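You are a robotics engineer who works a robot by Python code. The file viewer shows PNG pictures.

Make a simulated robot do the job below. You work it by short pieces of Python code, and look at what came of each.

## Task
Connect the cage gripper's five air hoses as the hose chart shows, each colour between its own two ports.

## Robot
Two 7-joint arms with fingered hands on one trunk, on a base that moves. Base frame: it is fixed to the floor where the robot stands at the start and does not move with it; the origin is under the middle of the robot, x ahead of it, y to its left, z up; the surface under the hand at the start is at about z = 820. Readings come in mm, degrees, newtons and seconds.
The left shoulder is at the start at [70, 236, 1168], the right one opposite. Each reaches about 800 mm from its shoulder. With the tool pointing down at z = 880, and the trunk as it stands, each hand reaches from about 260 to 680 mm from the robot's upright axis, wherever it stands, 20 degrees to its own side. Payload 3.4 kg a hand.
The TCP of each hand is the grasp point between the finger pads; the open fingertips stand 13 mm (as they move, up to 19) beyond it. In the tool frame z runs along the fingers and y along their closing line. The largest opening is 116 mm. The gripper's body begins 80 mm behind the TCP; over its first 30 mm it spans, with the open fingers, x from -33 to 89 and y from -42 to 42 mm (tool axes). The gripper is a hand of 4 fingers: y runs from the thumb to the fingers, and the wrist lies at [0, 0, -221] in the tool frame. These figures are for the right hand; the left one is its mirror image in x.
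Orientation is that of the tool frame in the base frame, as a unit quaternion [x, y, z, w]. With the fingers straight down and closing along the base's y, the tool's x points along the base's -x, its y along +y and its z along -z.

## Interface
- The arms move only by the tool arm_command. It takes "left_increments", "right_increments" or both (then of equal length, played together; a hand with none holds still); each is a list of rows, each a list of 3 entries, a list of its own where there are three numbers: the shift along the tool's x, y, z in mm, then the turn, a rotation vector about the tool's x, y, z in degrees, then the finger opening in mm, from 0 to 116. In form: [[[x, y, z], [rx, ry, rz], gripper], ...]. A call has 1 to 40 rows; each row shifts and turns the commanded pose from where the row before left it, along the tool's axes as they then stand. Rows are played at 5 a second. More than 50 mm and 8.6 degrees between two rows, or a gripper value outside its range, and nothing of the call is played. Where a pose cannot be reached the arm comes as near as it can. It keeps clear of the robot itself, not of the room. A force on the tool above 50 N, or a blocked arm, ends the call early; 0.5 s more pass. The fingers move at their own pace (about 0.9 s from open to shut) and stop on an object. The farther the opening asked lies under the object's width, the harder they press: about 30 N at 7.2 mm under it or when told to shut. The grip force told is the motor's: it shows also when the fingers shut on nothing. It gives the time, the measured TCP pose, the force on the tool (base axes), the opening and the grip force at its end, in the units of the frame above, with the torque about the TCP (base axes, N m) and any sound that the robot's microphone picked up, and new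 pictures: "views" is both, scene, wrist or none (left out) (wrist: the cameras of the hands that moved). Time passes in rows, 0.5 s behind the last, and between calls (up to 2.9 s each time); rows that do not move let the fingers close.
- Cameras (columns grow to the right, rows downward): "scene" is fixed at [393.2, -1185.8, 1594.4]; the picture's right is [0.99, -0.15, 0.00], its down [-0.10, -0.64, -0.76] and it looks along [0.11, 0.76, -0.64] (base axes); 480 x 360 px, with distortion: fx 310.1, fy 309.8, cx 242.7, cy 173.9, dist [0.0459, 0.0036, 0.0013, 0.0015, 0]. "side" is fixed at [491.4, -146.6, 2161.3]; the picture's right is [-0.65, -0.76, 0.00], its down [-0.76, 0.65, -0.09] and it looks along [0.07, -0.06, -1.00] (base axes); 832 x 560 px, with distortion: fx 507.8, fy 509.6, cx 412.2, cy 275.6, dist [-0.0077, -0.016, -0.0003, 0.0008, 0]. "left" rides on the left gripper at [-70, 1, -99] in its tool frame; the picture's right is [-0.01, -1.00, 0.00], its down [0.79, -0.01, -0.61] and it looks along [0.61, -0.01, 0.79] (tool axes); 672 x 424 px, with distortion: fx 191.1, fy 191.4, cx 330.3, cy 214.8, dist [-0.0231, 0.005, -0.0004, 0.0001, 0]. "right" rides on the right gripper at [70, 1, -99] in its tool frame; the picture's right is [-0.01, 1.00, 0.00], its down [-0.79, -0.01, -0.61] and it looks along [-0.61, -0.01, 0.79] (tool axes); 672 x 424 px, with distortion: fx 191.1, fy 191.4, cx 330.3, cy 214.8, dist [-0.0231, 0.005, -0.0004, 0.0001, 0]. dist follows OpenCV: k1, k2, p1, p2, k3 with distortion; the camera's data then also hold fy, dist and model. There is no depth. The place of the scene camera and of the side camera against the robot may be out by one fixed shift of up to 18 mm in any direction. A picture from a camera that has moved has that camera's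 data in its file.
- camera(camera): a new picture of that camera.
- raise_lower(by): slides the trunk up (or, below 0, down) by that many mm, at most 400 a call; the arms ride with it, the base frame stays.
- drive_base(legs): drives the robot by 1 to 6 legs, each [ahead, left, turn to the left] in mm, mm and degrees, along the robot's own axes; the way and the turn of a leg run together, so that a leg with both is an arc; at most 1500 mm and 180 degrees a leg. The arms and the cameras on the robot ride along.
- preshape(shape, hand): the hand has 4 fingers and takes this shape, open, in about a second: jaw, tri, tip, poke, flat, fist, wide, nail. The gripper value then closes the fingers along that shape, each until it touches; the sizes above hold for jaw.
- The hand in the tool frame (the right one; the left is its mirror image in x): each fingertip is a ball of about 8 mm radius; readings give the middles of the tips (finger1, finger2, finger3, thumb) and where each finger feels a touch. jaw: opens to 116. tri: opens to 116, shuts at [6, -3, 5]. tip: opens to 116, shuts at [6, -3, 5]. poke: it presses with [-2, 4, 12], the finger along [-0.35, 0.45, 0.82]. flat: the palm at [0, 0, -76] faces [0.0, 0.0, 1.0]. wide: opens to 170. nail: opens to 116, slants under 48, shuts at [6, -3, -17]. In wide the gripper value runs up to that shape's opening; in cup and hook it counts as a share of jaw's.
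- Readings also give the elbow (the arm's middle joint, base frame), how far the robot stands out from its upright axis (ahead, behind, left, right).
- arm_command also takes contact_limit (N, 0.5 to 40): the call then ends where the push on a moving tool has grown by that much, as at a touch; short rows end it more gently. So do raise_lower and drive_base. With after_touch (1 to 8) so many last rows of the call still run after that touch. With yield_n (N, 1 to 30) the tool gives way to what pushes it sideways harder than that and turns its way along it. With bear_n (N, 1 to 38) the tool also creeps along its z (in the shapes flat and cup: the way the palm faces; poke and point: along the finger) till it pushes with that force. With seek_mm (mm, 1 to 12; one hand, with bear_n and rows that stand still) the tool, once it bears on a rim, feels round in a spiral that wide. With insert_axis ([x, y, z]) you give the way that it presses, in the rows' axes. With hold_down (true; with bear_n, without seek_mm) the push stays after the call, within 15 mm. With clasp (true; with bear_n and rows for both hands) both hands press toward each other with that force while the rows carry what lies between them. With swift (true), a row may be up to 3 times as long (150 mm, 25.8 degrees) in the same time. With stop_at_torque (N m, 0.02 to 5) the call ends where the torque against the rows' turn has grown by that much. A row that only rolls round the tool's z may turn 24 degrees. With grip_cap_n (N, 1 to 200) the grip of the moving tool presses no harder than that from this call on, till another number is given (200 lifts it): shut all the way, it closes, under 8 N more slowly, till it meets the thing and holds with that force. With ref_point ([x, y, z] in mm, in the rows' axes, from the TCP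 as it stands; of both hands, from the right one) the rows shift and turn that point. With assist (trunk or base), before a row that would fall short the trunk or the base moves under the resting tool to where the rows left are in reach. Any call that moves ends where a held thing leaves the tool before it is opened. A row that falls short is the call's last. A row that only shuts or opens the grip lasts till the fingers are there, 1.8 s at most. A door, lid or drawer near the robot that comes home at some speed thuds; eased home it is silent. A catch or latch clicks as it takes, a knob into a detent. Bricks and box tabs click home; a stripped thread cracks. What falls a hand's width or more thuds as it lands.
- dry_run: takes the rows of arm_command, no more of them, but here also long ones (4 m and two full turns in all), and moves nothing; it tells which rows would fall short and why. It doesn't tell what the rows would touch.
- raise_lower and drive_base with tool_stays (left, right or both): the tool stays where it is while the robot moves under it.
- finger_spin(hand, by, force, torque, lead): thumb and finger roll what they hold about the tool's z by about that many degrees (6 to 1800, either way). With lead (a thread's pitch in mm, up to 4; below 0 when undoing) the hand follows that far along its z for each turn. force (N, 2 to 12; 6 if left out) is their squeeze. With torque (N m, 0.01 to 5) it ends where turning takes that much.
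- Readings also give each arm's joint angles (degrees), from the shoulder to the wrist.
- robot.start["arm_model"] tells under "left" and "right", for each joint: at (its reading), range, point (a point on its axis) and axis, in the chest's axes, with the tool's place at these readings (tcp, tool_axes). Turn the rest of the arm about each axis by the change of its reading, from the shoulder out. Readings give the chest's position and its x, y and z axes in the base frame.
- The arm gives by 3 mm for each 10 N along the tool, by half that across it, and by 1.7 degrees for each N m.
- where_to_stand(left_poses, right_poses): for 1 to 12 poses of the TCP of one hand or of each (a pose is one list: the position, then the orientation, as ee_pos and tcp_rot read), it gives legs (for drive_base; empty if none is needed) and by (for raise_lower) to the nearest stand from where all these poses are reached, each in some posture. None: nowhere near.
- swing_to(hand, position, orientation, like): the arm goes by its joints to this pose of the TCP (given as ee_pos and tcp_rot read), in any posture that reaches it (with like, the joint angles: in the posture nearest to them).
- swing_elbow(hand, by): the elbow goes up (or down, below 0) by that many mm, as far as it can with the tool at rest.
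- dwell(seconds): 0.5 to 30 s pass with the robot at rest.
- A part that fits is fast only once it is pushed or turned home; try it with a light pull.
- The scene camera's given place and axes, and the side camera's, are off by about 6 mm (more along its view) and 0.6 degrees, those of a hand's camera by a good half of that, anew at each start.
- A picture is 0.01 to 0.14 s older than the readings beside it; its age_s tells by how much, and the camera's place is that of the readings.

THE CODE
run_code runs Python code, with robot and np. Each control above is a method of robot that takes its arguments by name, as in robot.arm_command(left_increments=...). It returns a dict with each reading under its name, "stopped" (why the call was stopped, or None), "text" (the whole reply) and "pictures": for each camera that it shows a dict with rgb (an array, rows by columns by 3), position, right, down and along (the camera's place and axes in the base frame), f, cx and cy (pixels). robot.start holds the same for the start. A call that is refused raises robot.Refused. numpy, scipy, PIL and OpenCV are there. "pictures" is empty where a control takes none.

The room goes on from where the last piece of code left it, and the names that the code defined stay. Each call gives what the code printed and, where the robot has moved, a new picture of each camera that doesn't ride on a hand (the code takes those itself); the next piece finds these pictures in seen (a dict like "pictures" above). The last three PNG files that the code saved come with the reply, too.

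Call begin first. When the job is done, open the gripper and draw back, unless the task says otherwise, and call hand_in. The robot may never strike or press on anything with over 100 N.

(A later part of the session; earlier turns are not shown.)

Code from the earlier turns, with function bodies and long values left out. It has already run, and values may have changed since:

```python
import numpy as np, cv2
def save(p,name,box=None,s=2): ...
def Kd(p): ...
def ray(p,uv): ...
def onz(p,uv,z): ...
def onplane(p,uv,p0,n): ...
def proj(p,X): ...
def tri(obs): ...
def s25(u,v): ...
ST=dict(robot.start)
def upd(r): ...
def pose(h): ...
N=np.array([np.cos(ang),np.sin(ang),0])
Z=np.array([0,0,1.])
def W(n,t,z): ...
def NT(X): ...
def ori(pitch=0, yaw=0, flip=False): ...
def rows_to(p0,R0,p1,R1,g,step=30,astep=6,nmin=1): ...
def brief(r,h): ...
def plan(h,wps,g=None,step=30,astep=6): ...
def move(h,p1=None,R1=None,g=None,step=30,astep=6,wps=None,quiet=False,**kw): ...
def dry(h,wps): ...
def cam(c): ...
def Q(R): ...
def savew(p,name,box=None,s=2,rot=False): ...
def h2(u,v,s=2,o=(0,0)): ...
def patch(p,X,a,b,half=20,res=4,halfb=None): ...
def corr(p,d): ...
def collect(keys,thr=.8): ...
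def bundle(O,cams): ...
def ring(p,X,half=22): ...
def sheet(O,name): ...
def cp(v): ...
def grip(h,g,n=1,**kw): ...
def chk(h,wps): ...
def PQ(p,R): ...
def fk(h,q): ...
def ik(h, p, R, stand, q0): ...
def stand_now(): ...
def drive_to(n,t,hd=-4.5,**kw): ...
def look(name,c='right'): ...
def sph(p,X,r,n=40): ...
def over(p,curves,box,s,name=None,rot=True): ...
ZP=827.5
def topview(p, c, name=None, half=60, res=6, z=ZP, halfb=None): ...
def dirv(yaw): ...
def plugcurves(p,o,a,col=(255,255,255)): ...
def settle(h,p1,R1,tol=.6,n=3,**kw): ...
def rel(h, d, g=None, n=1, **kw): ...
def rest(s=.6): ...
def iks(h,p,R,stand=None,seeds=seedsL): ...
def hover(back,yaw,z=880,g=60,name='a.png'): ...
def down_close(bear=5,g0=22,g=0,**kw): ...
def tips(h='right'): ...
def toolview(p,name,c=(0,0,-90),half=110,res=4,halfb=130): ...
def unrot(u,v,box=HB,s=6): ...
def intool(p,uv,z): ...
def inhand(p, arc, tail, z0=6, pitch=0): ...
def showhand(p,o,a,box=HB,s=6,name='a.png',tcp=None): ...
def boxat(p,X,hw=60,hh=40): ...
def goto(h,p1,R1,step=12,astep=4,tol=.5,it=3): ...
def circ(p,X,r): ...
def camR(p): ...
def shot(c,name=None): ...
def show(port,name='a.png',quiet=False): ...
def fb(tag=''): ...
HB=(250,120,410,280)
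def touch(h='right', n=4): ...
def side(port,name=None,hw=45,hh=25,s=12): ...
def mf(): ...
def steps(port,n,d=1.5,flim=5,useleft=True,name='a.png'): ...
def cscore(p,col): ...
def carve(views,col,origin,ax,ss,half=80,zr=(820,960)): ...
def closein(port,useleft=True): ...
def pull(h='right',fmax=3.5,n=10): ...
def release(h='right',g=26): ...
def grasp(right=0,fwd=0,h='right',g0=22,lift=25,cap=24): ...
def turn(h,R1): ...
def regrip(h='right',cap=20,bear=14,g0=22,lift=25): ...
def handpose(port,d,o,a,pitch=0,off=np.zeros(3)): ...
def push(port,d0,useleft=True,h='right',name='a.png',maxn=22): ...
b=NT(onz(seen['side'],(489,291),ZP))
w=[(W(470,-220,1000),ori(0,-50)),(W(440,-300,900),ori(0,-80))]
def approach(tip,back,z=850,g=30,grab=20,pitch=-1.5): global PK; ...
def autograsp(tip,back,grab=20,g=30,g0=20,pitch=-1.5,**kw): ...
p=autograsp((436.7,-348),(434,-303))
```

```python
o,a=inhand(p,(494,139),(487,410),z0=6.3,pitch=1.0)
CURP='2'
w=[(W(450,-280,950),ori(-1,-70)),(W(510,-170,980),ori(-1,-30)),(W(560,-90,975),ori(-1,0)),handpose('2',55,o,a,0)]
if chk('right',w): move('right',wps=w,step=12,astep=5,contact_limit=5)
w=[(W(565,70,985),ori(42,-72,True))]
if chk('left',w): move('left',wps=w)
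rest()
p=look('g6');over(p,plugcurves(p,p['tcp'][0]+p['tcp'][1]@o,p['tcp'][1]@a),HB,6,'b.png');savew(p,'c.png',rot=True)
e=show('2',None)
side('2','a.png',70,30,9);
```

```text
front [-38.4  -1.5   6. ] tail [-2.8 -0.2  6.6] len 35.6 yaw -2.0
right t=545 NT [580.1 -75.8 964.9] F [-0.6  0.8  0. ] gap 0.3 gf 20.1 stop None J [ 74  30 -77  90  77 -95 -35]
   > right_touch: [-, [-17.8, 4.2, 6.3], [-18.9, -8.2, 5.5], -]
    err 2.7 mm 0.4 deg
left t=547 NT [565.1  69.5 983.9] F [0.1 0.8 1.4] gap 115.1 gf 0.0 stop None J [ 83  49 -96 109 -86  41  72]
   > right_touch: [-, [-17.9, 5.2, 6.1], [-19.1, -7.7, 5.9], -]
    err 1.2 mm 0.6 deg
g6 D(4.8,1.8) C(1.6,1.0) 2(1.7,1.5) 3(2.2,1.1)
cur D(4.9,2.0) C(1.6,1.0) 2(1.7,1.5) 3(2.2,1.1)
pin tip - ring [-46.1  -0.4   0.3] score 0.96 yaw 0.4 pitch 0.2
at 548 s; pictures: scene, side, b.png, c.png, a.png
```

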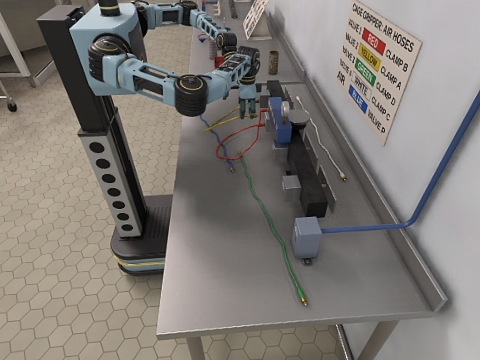

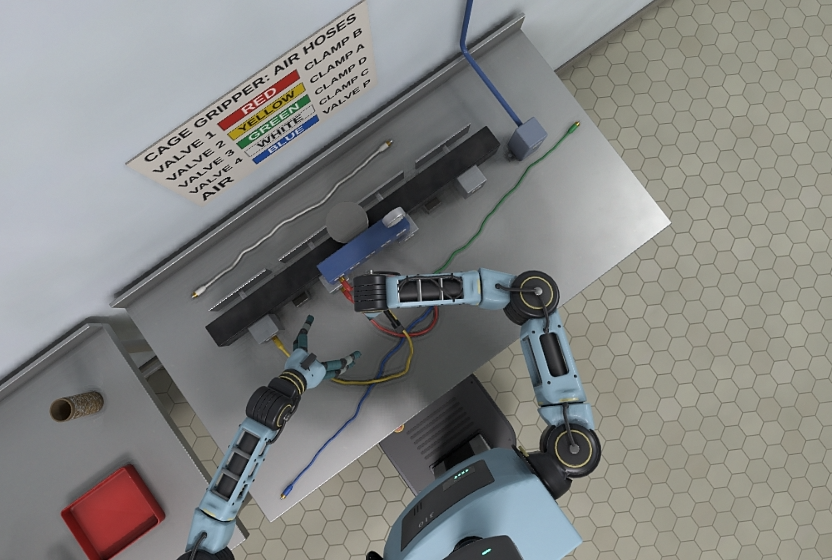

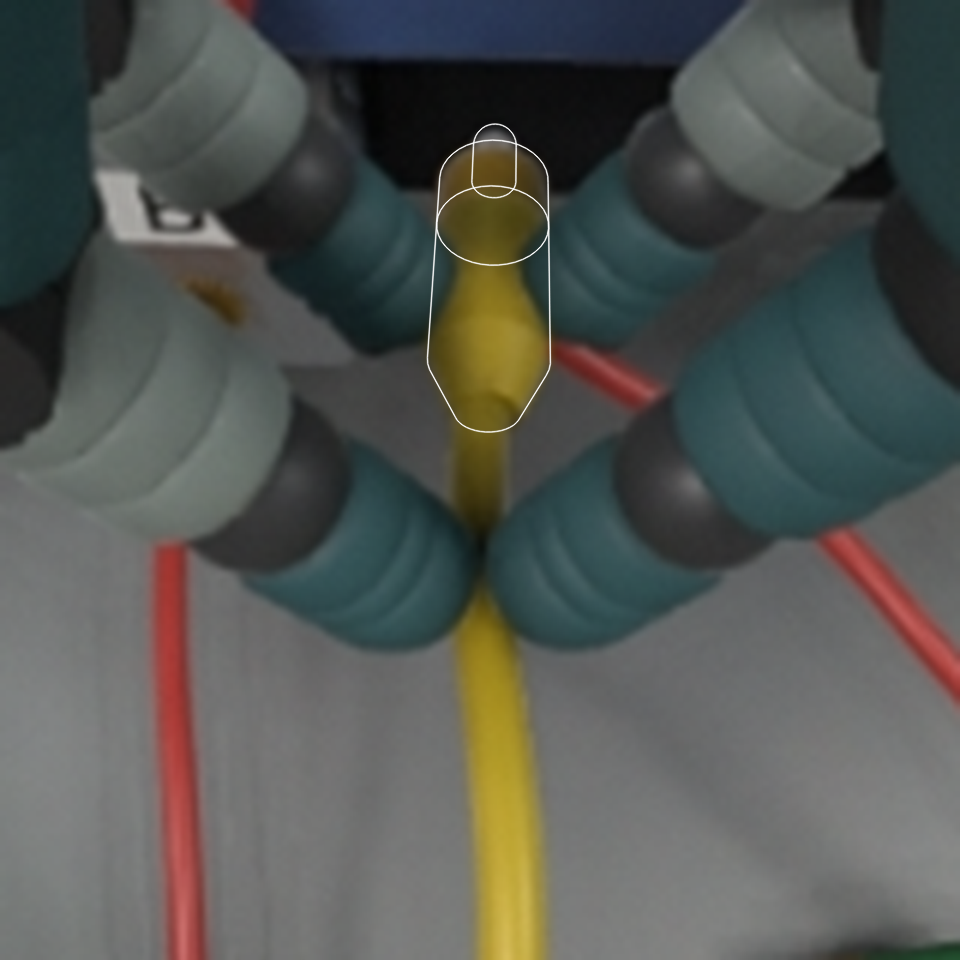

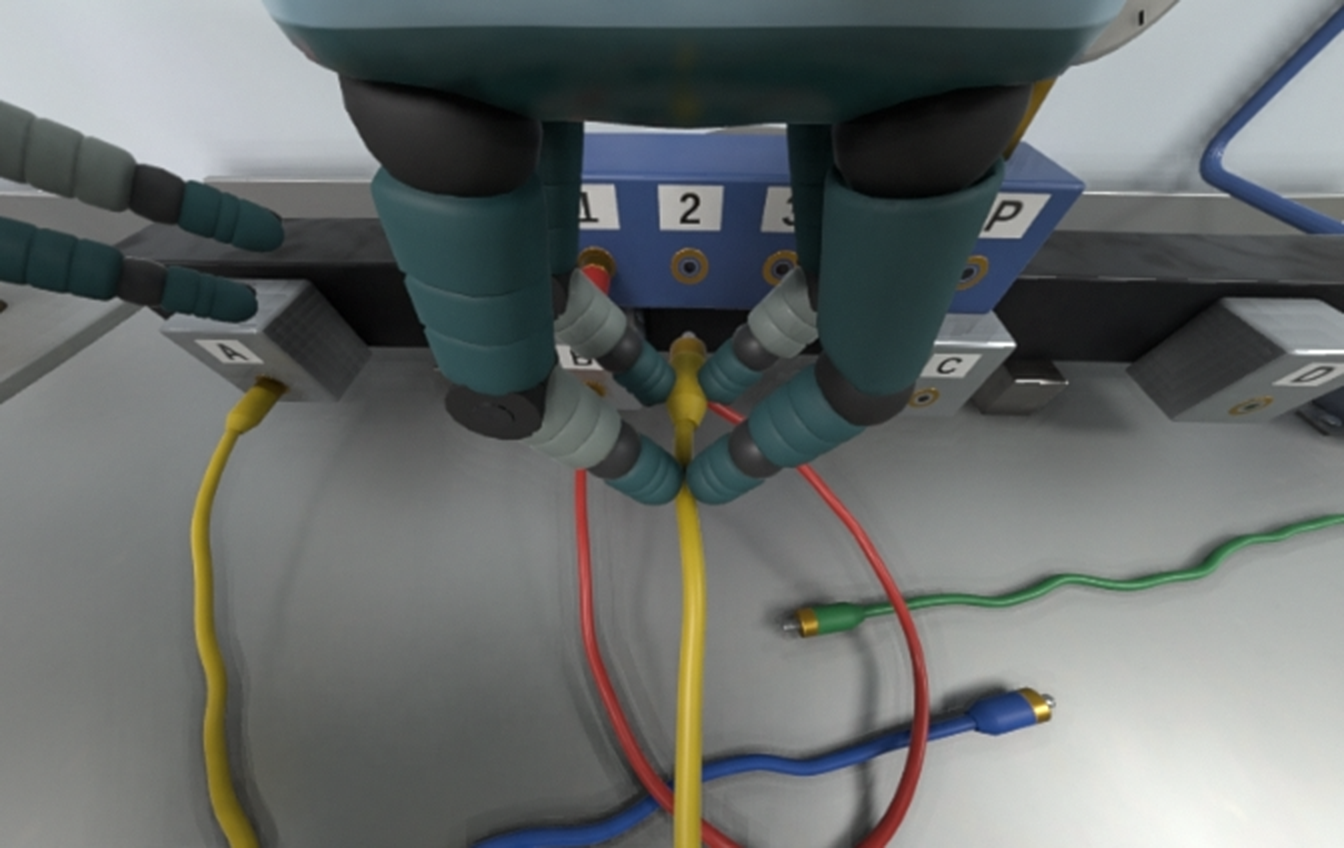

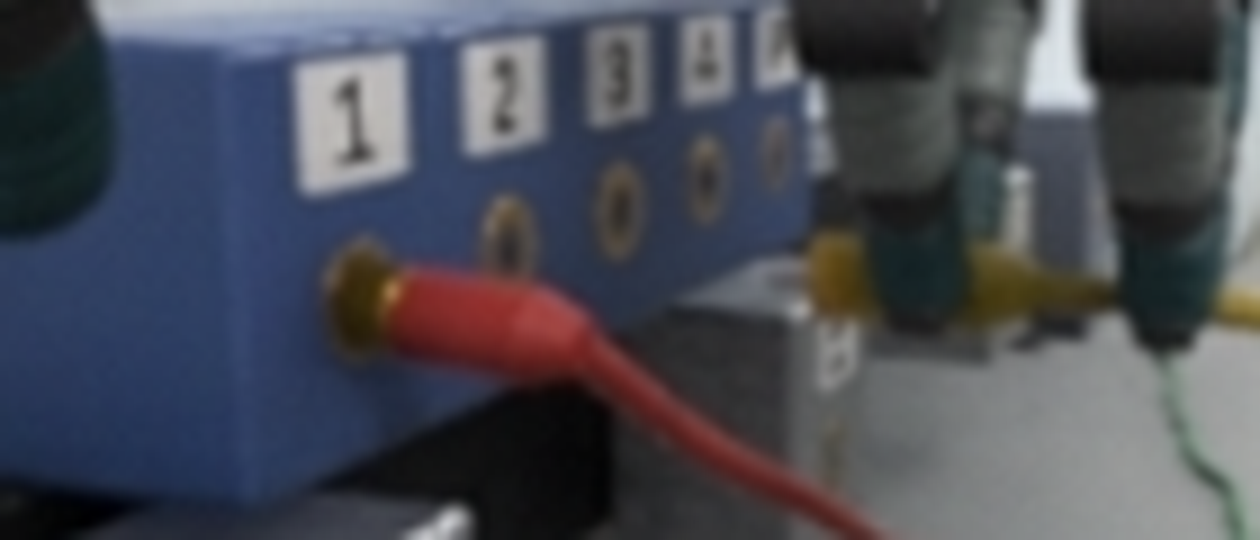

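```python
e=closein('2')
```

```text
cur D(4.9,2.0) C(1.6,1.1) 2(1.7,1.5) 3(2.2,1.1)
pin tip - ring [-46.1  -0.4   0.3] score 0.96 yaw 0.4 pitch 0.2
cur D(-0.8,1.1) C(-2.0,-0.1) 2(-0.9,0.6) P(-1.5,0.4)
pin tip - ring [-22.7  -0.2   0.2] score 0.96 yaw 0.3 pitch 0.2
cur D(4.0,2.3) C(0.5,1.7) 2(-0.2,1.8) P(0.7,1.3)
pin tip - ring [-13.1  -0.3  -0.8] score 0.96 yaw 0.3 pitch 0.2
F [-0.4 -0.1 -0.2]
cur C(0.8,-0.6) 2(1.5,0.3) P(1.2,-0.1)
pin tip - ring [-4.5 -0.1 -0.1] score 0.76 yaw 0.4 pitch 0.2
at 554 s; pictures: scene, side, b.png, a.png
```

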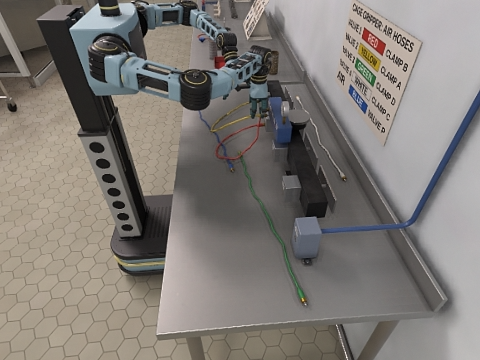

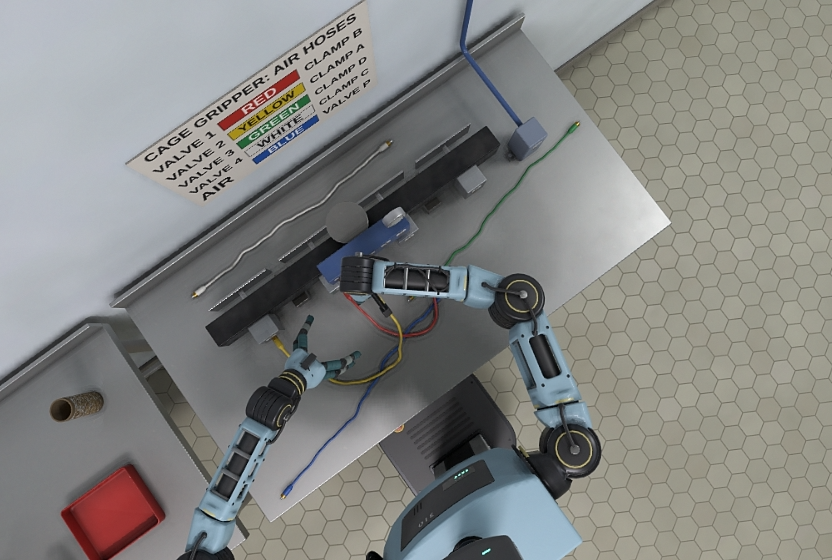

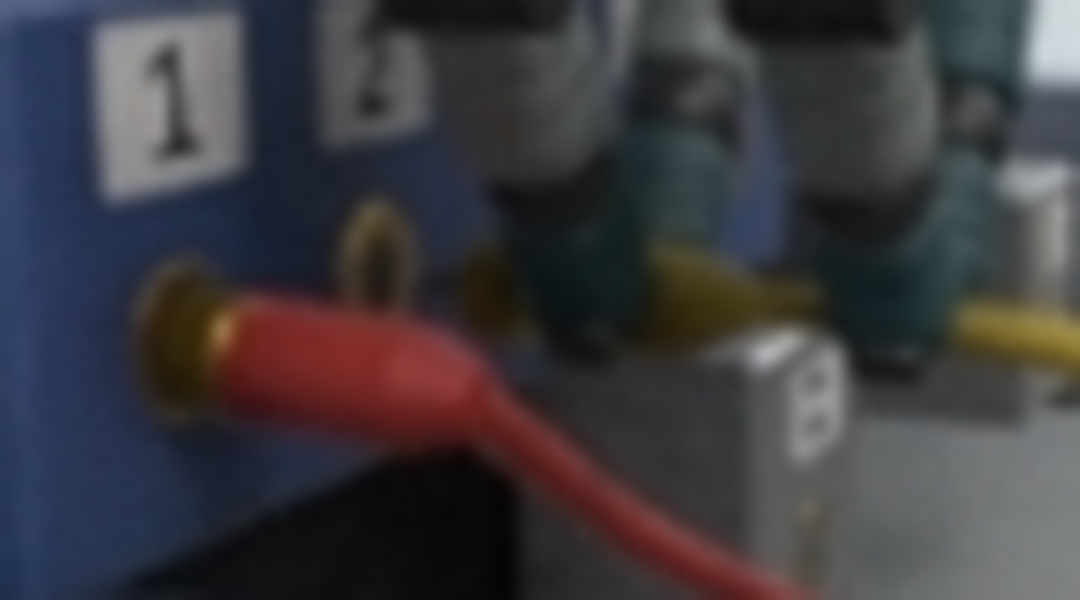

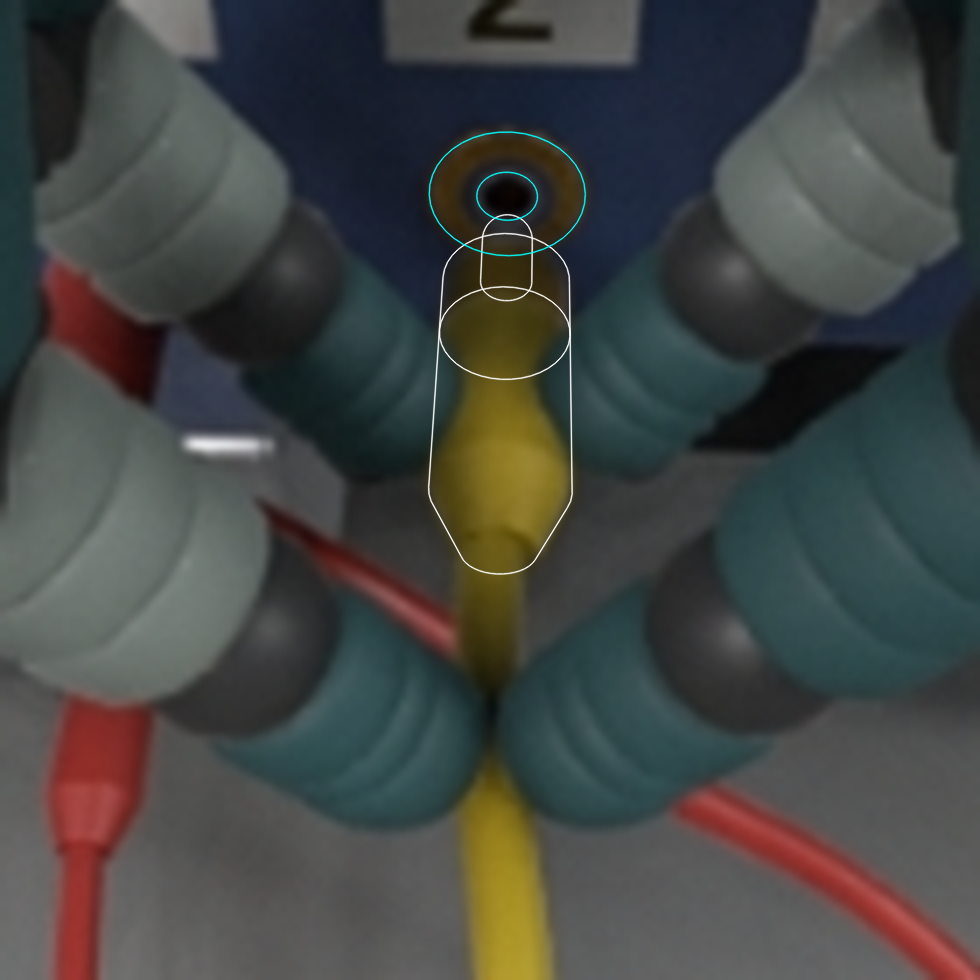

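```python
rel('right',Z*.9)
snap,d,F=push('2',-5.5)
side('2','b.png');
```

```text
-3.5 [-0.2 -0.2 -0.1] Tq [0.02, 0.02, 0.02] same 1.00 []
-1.5 [ 0.3 -0.1 -0. ] Tq [0.01, 0.01, 0.03] same 1.00 []
-0.2 [-0.4 -0.4 -0.1] Tq [0.02, -0.02, -0.05] same 1.00 []
1.1 [-1.8 -0.3  0.4] Tq [-0.03, -0.07, -0.02] same 1.00 []
2.4 [-3.3 -1.1  0.6] Tq [0.01, 0.01, -0.06] same 1.00 []
3.7 [-4.9 -0.6  0.3] Tq [0.02, 0.04, 0.0] same 1.00 []
5.0 [-5.3 -0.7  0.3] Tq [0.04, 0.02, -0.04] same 1.00 []
6.3 [-7.4 -0.8  0.5] Tq [-0.03, 0.03, -0.08] same 1.00 []
7.6 [-10.6  -0.9   0.7] Tq [-0.06, 0.07, -0.06] same 1.00 []
8.9 [-11.9  -1.5   1.2] Tq [-0.03, 0.02, -0.05] same 0.99 []
10.2 [-9.2 -1.6  1. ] Tq [0.03, 0.08, -0.05] same 0.99 []
11.5 [-8.7 -1.7  0.9] Tq [-0.03, -0.01, -0.06] same 0.99 ['heard: snap']
12.8 [-10.4  -1.3   0.2] Tq [0.01, 0.01, -0.05] same 0.99 []
14.1 [-12.4  -1.8   0.6] Tq [0.0, 0.07, -0.02] same 0.99 []
   tips [[19.3, 7.9, 5.6], [-18.6, 9.9, 5.1], [-18.9, -11.9, 4.7], [18.5, -8.0, 4.7]] touch ['right_touch: [-, [-18.6, 4.8, 5.7], [-18.6, -8.2, 5.9], -]']
at 569 s; pictures: scene, side, a.png, b.png
```

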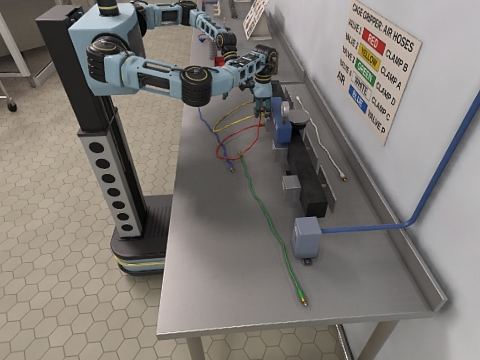

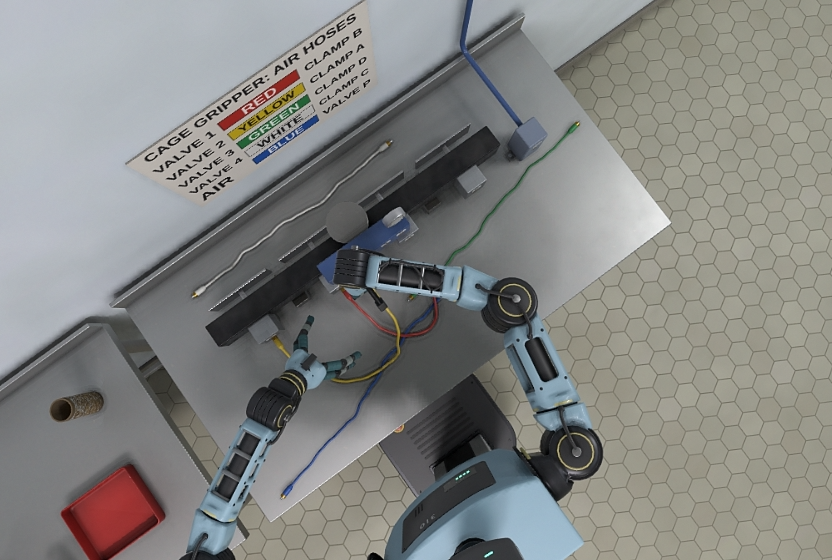

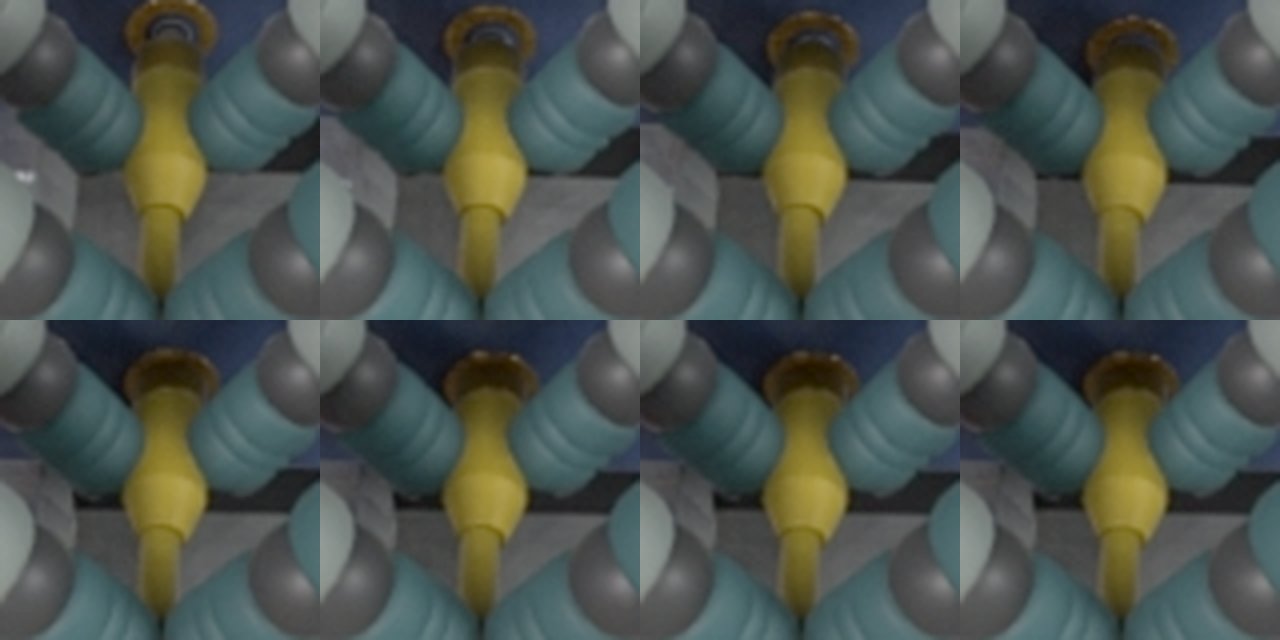

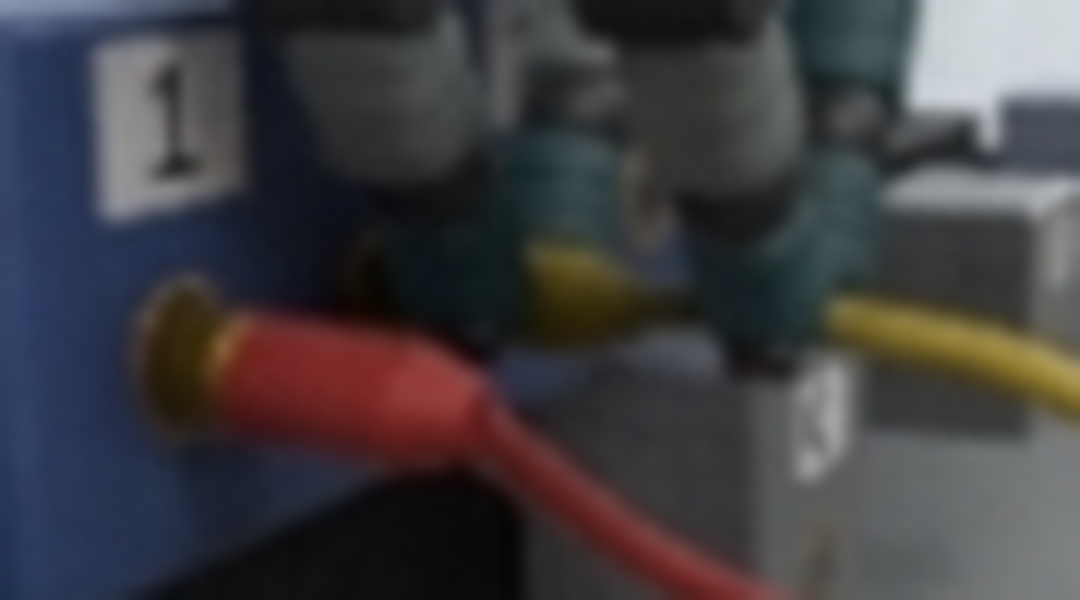

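```python
pull(n=7);release(g=20)
move('right',W(560,-130,1050),ori(0,0),quiet=True);grip('right',116,3)
side('2','b.png')
move('right',W(520,-200,1050),ori(0,0));rest()
p=look('x');savew(p,'a.png',rot=True)
```

```text
pull [-11.1  -1.8   0.5]; pull [-5.9 -1.5  0.5]; pull [ 0.3 -1.4 -0.6]; pull [ 4.2 -1.4  0.6]; 
released F [-0.4 -0.   0.5]
None
right t=581 NT [ 519.9 -201.7 1048.5] F [-0.6  0.1 -0.8] gap 115.6 gf 0.0 stop None J [  77   58  -67  113   88 -103  -36]
    err 2.2 mm 0.3 deg
x C(-0.4,-1.0) 3(-0.2,-0.2) 4(-0.1,-0.5) P(-0.2,-0.3)
at 582 s; pictures: scene, side, b.png, a.png
```

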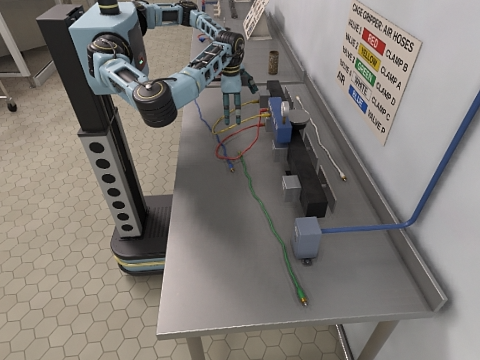

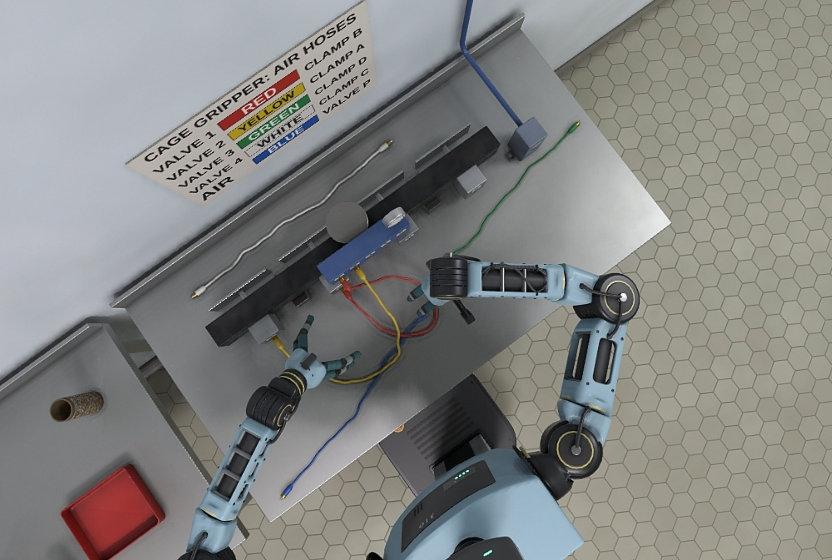

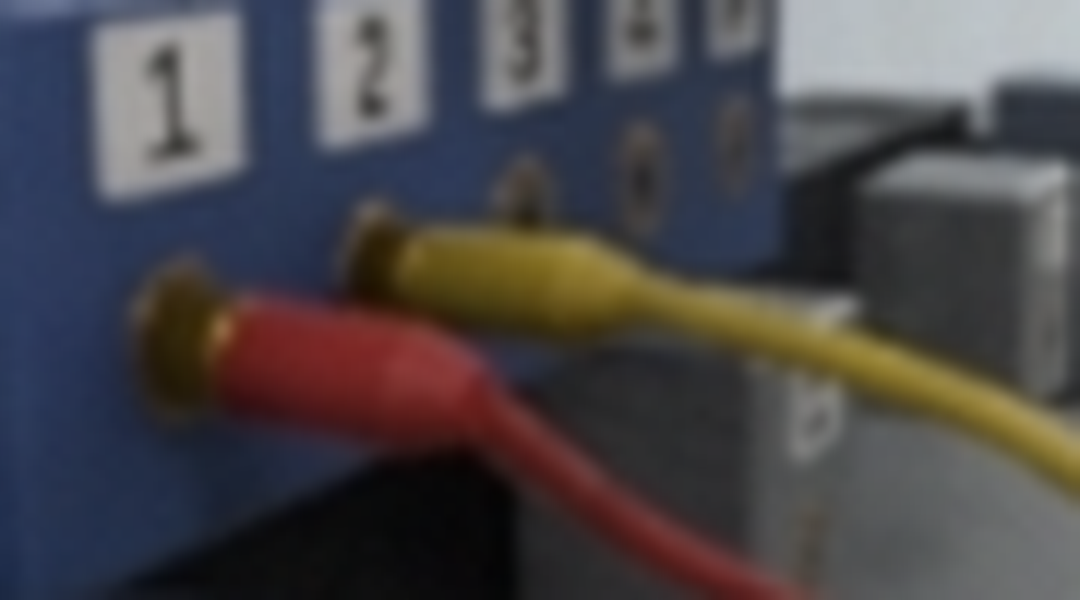

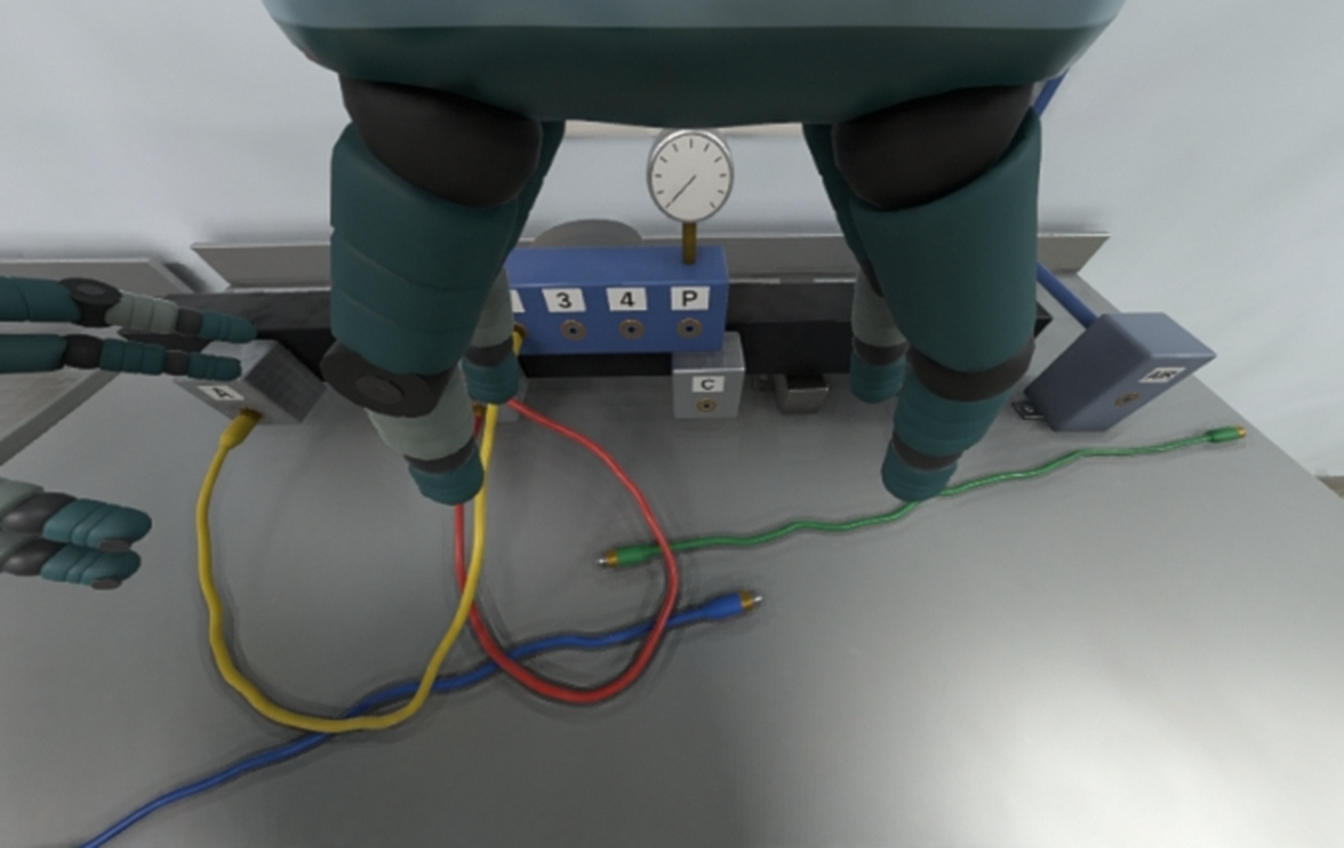

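```python
va=p
move('left',W(500,280,1060),ori(30,-72,True),quiet=True)
move('right',W(500,-330,1000),ori(0,35));rest();vb=look('x');savew(vb,'a.png',rot=True)
C=carve([va,vb],'red',W(0,-180,0),N,range(450,640,20),half=70)
topview(va,W(500,-150,0),'b.png',200,2.5);
```

```text
right t=586 NT [ 499.8 -330.5 1000.4] F [0.1 0.3 0.5] gap 115.6 gf 0.0 stop None J [ 67  80 -67 113  86 -92 -92]
    err 0.7 mm 0.4 deg
x AIR(1.8,1.6) C(0.9,0.3) 3(0.3,0.3) 4(1.3,0.2) P(1.1,0.5)
450 [ 450.  -156.5  949.1] 0.01 93
470 [ 470.  -168.2  829.5] 0.91 107
490 [ 490.  -181.1  836.5] 0.91 82
510 [ 510.  -190.3  838.3] 0.85 86
530 [ 530.  -193.   840.1] 0.84 79
550 [ 550.  -185.4  852.4] 0.78 94
570 [ 570.  -162.9  902.1] 0.95 109
590 [ 590.  -149.2  892.3] 0.80 208
610 [ 610.  -129.8  899.2] 0.78 421
630 [ 630.  -113.6  877.1] 0.71 97
at 586 s; pictures: scene, side, a.png, b.png
```

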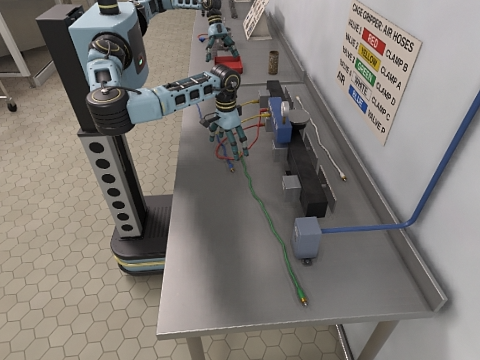

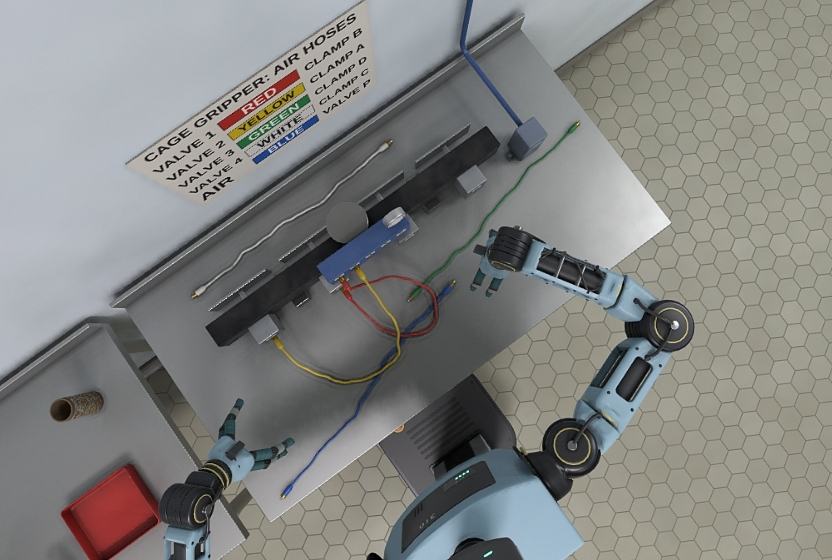

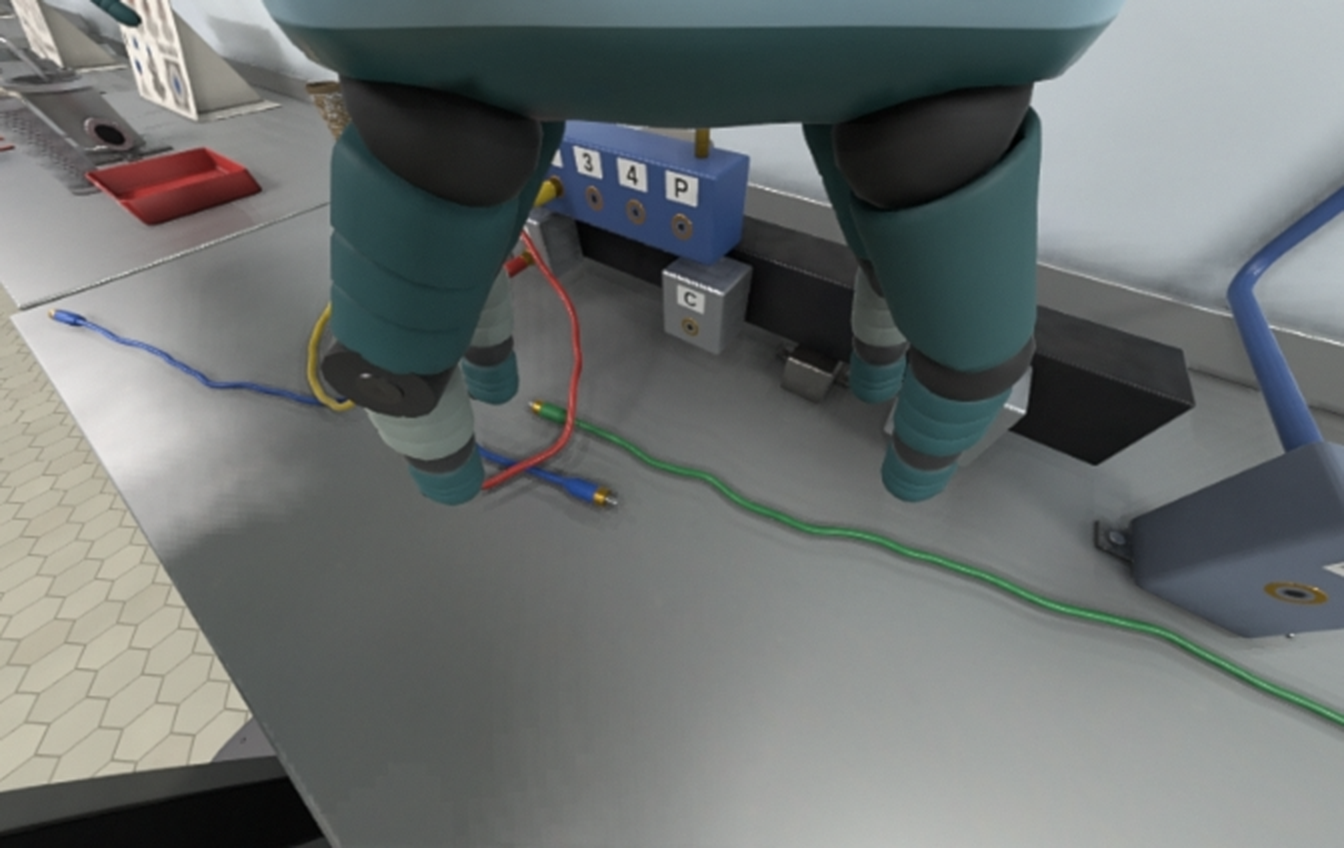

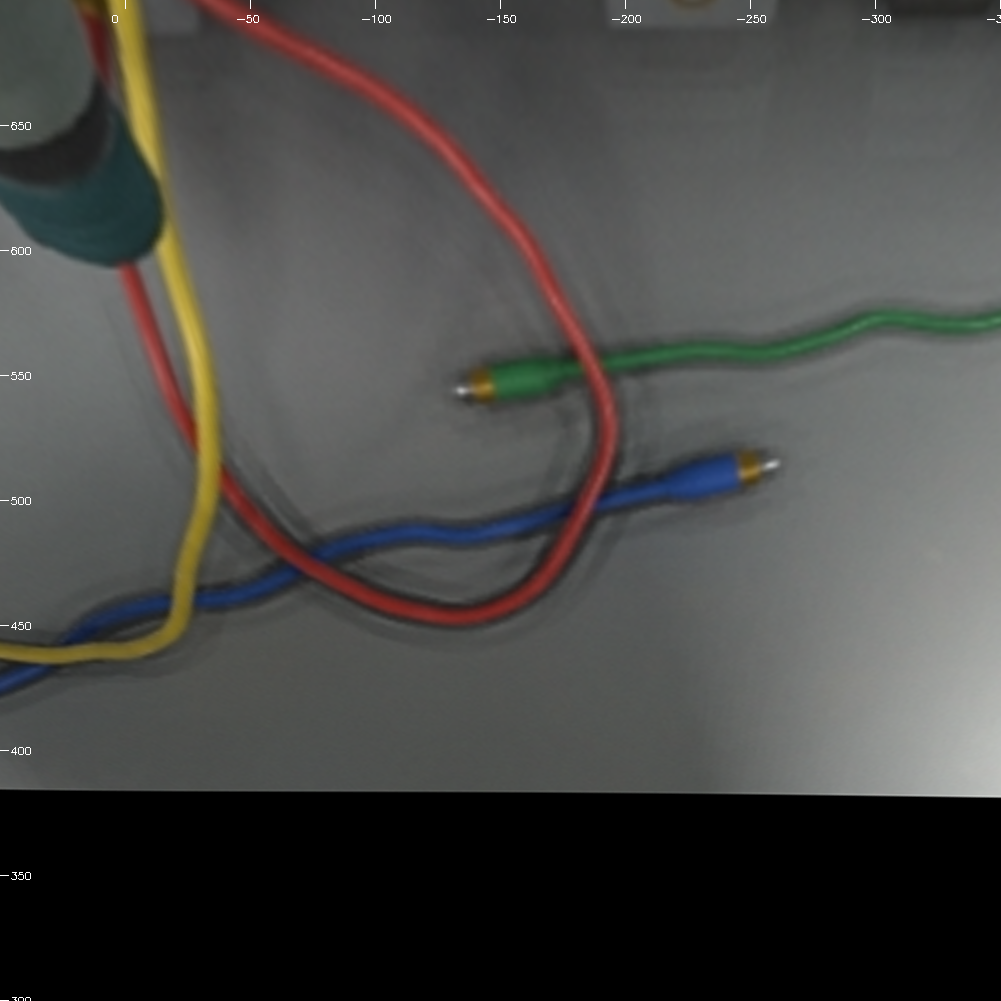

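```python
import inspect
from PIL import Image
for c in ['side','scene']:
    r=robot.camera(camera=c)
    im=Image.fromarray(r['pictures'][c]['rgb'])
    if c=='side':
        im=im.resize((im.width*2,im.height*2),Image.LANCZOS)
    else:
        im=im.resize((im.width*3,im.height*3),Image.LANCZOS)
    im.save(c+'.png')
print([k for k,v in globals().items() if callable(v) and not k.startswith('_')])
```

```text
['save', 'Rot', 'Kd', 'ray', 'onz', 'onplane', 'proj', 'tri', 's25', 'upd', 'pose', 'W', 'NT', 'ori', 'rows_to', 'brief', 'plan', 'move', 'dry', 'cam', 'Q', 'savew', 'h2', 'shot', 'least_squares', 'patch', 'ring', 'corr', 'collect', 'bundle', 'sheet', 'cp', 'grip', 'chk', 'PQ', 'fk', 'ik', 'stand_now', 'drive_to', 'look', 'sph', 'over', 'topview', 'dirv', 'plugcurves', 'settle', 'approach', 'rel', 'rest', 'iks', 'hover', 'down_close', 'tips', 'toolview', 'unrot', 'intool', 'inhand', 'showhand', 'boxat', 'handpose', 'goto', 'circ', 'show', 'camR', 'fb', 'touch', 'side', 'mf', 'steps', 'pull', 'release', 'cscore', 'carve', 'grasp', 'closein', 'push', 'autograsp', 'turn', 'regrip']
at 586 s; pictures: side.png, scene.png
```

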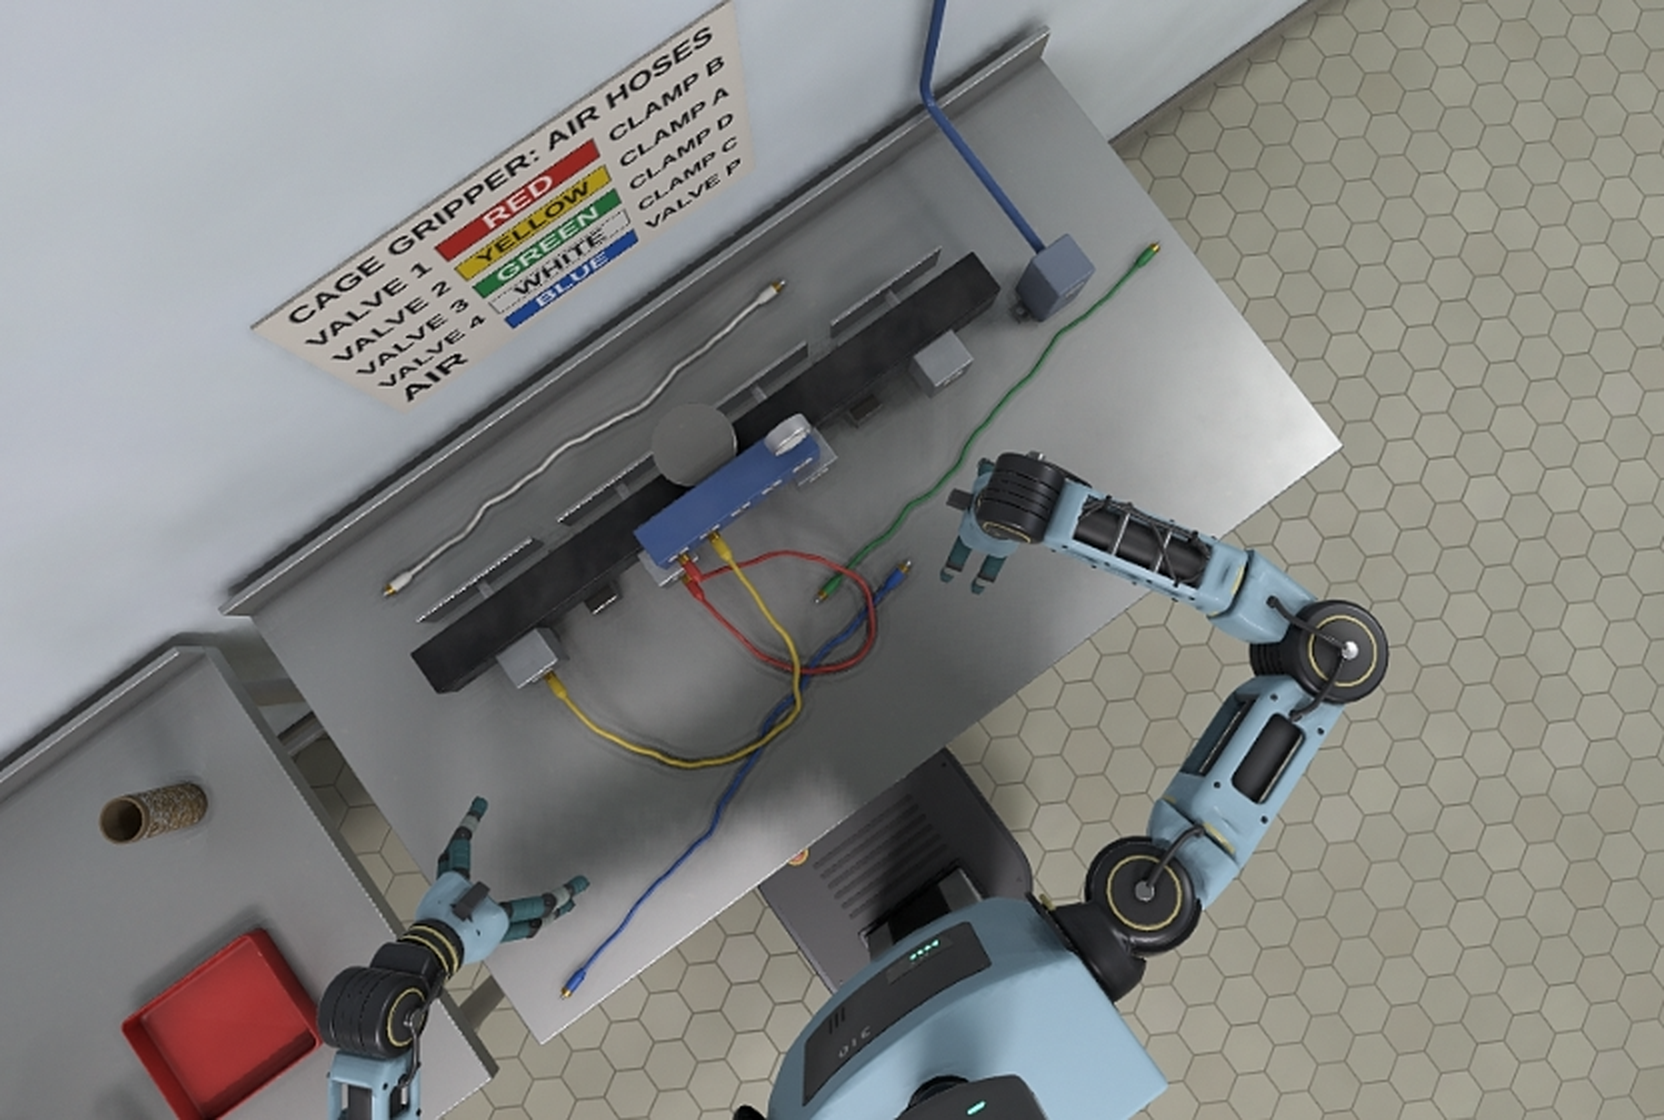

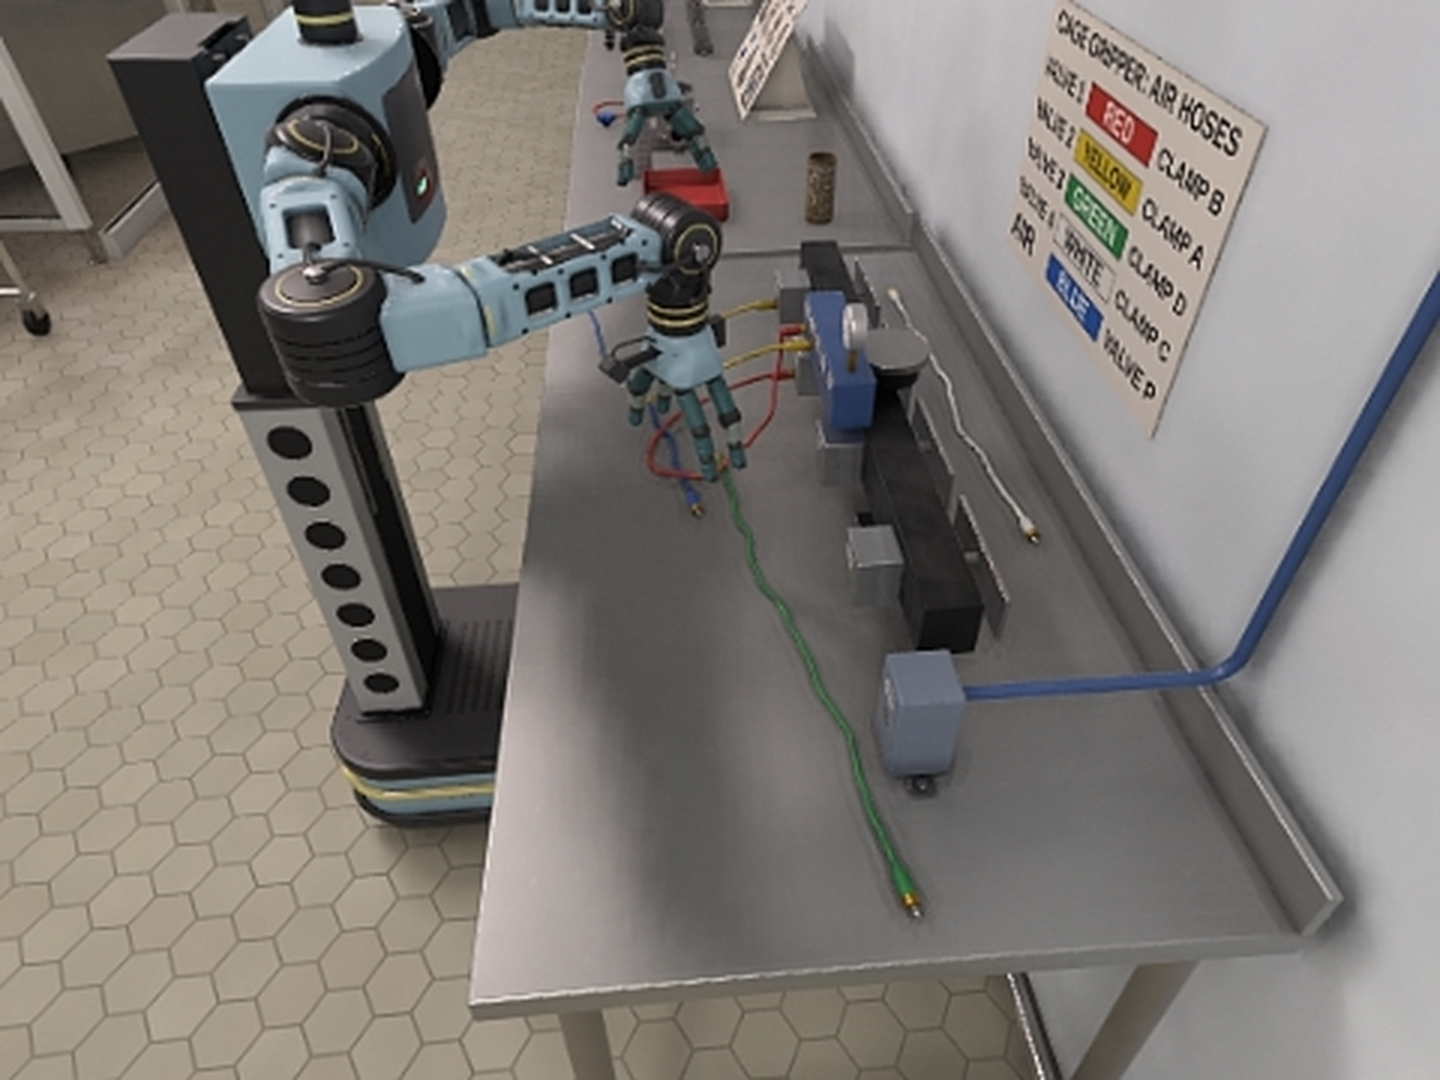

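```python
drive_to(40,-150)
w=[(W(480,-330,980),ori(0,-30)),(W(510,-255,905),ori(0,-77))]
if chk('right',w):
    move('right',wps=w,g=50,step=20,astep=6);rest()
    p=look('hv');topview(p,W(520,-240,0),'a.png',80,6);savew(p,'b.png',rot=True)
    brief(ST,'right')
```

```text
base [  41. -153.    0.] -4.1 None
right t=594 NT [ 511.3 -256.   904.2] F [ 0.3 -0.6  0.4] gap 49.9 gf 0.0 stop None J [ 61  33 -72  96  66 -93  47]
    err 1.8 mm 0.2 deg
hv C(-0.9,0.8)
right t=594 NT [ 511.4 -256.2  904.1] F [-0.4 -0.3  0.9] gap 49.9 gf 0.0 stop None J [ 61  33 -72  96  66 -93  47]
at 594 s; pictures: scene, side, a.png, b.png
```

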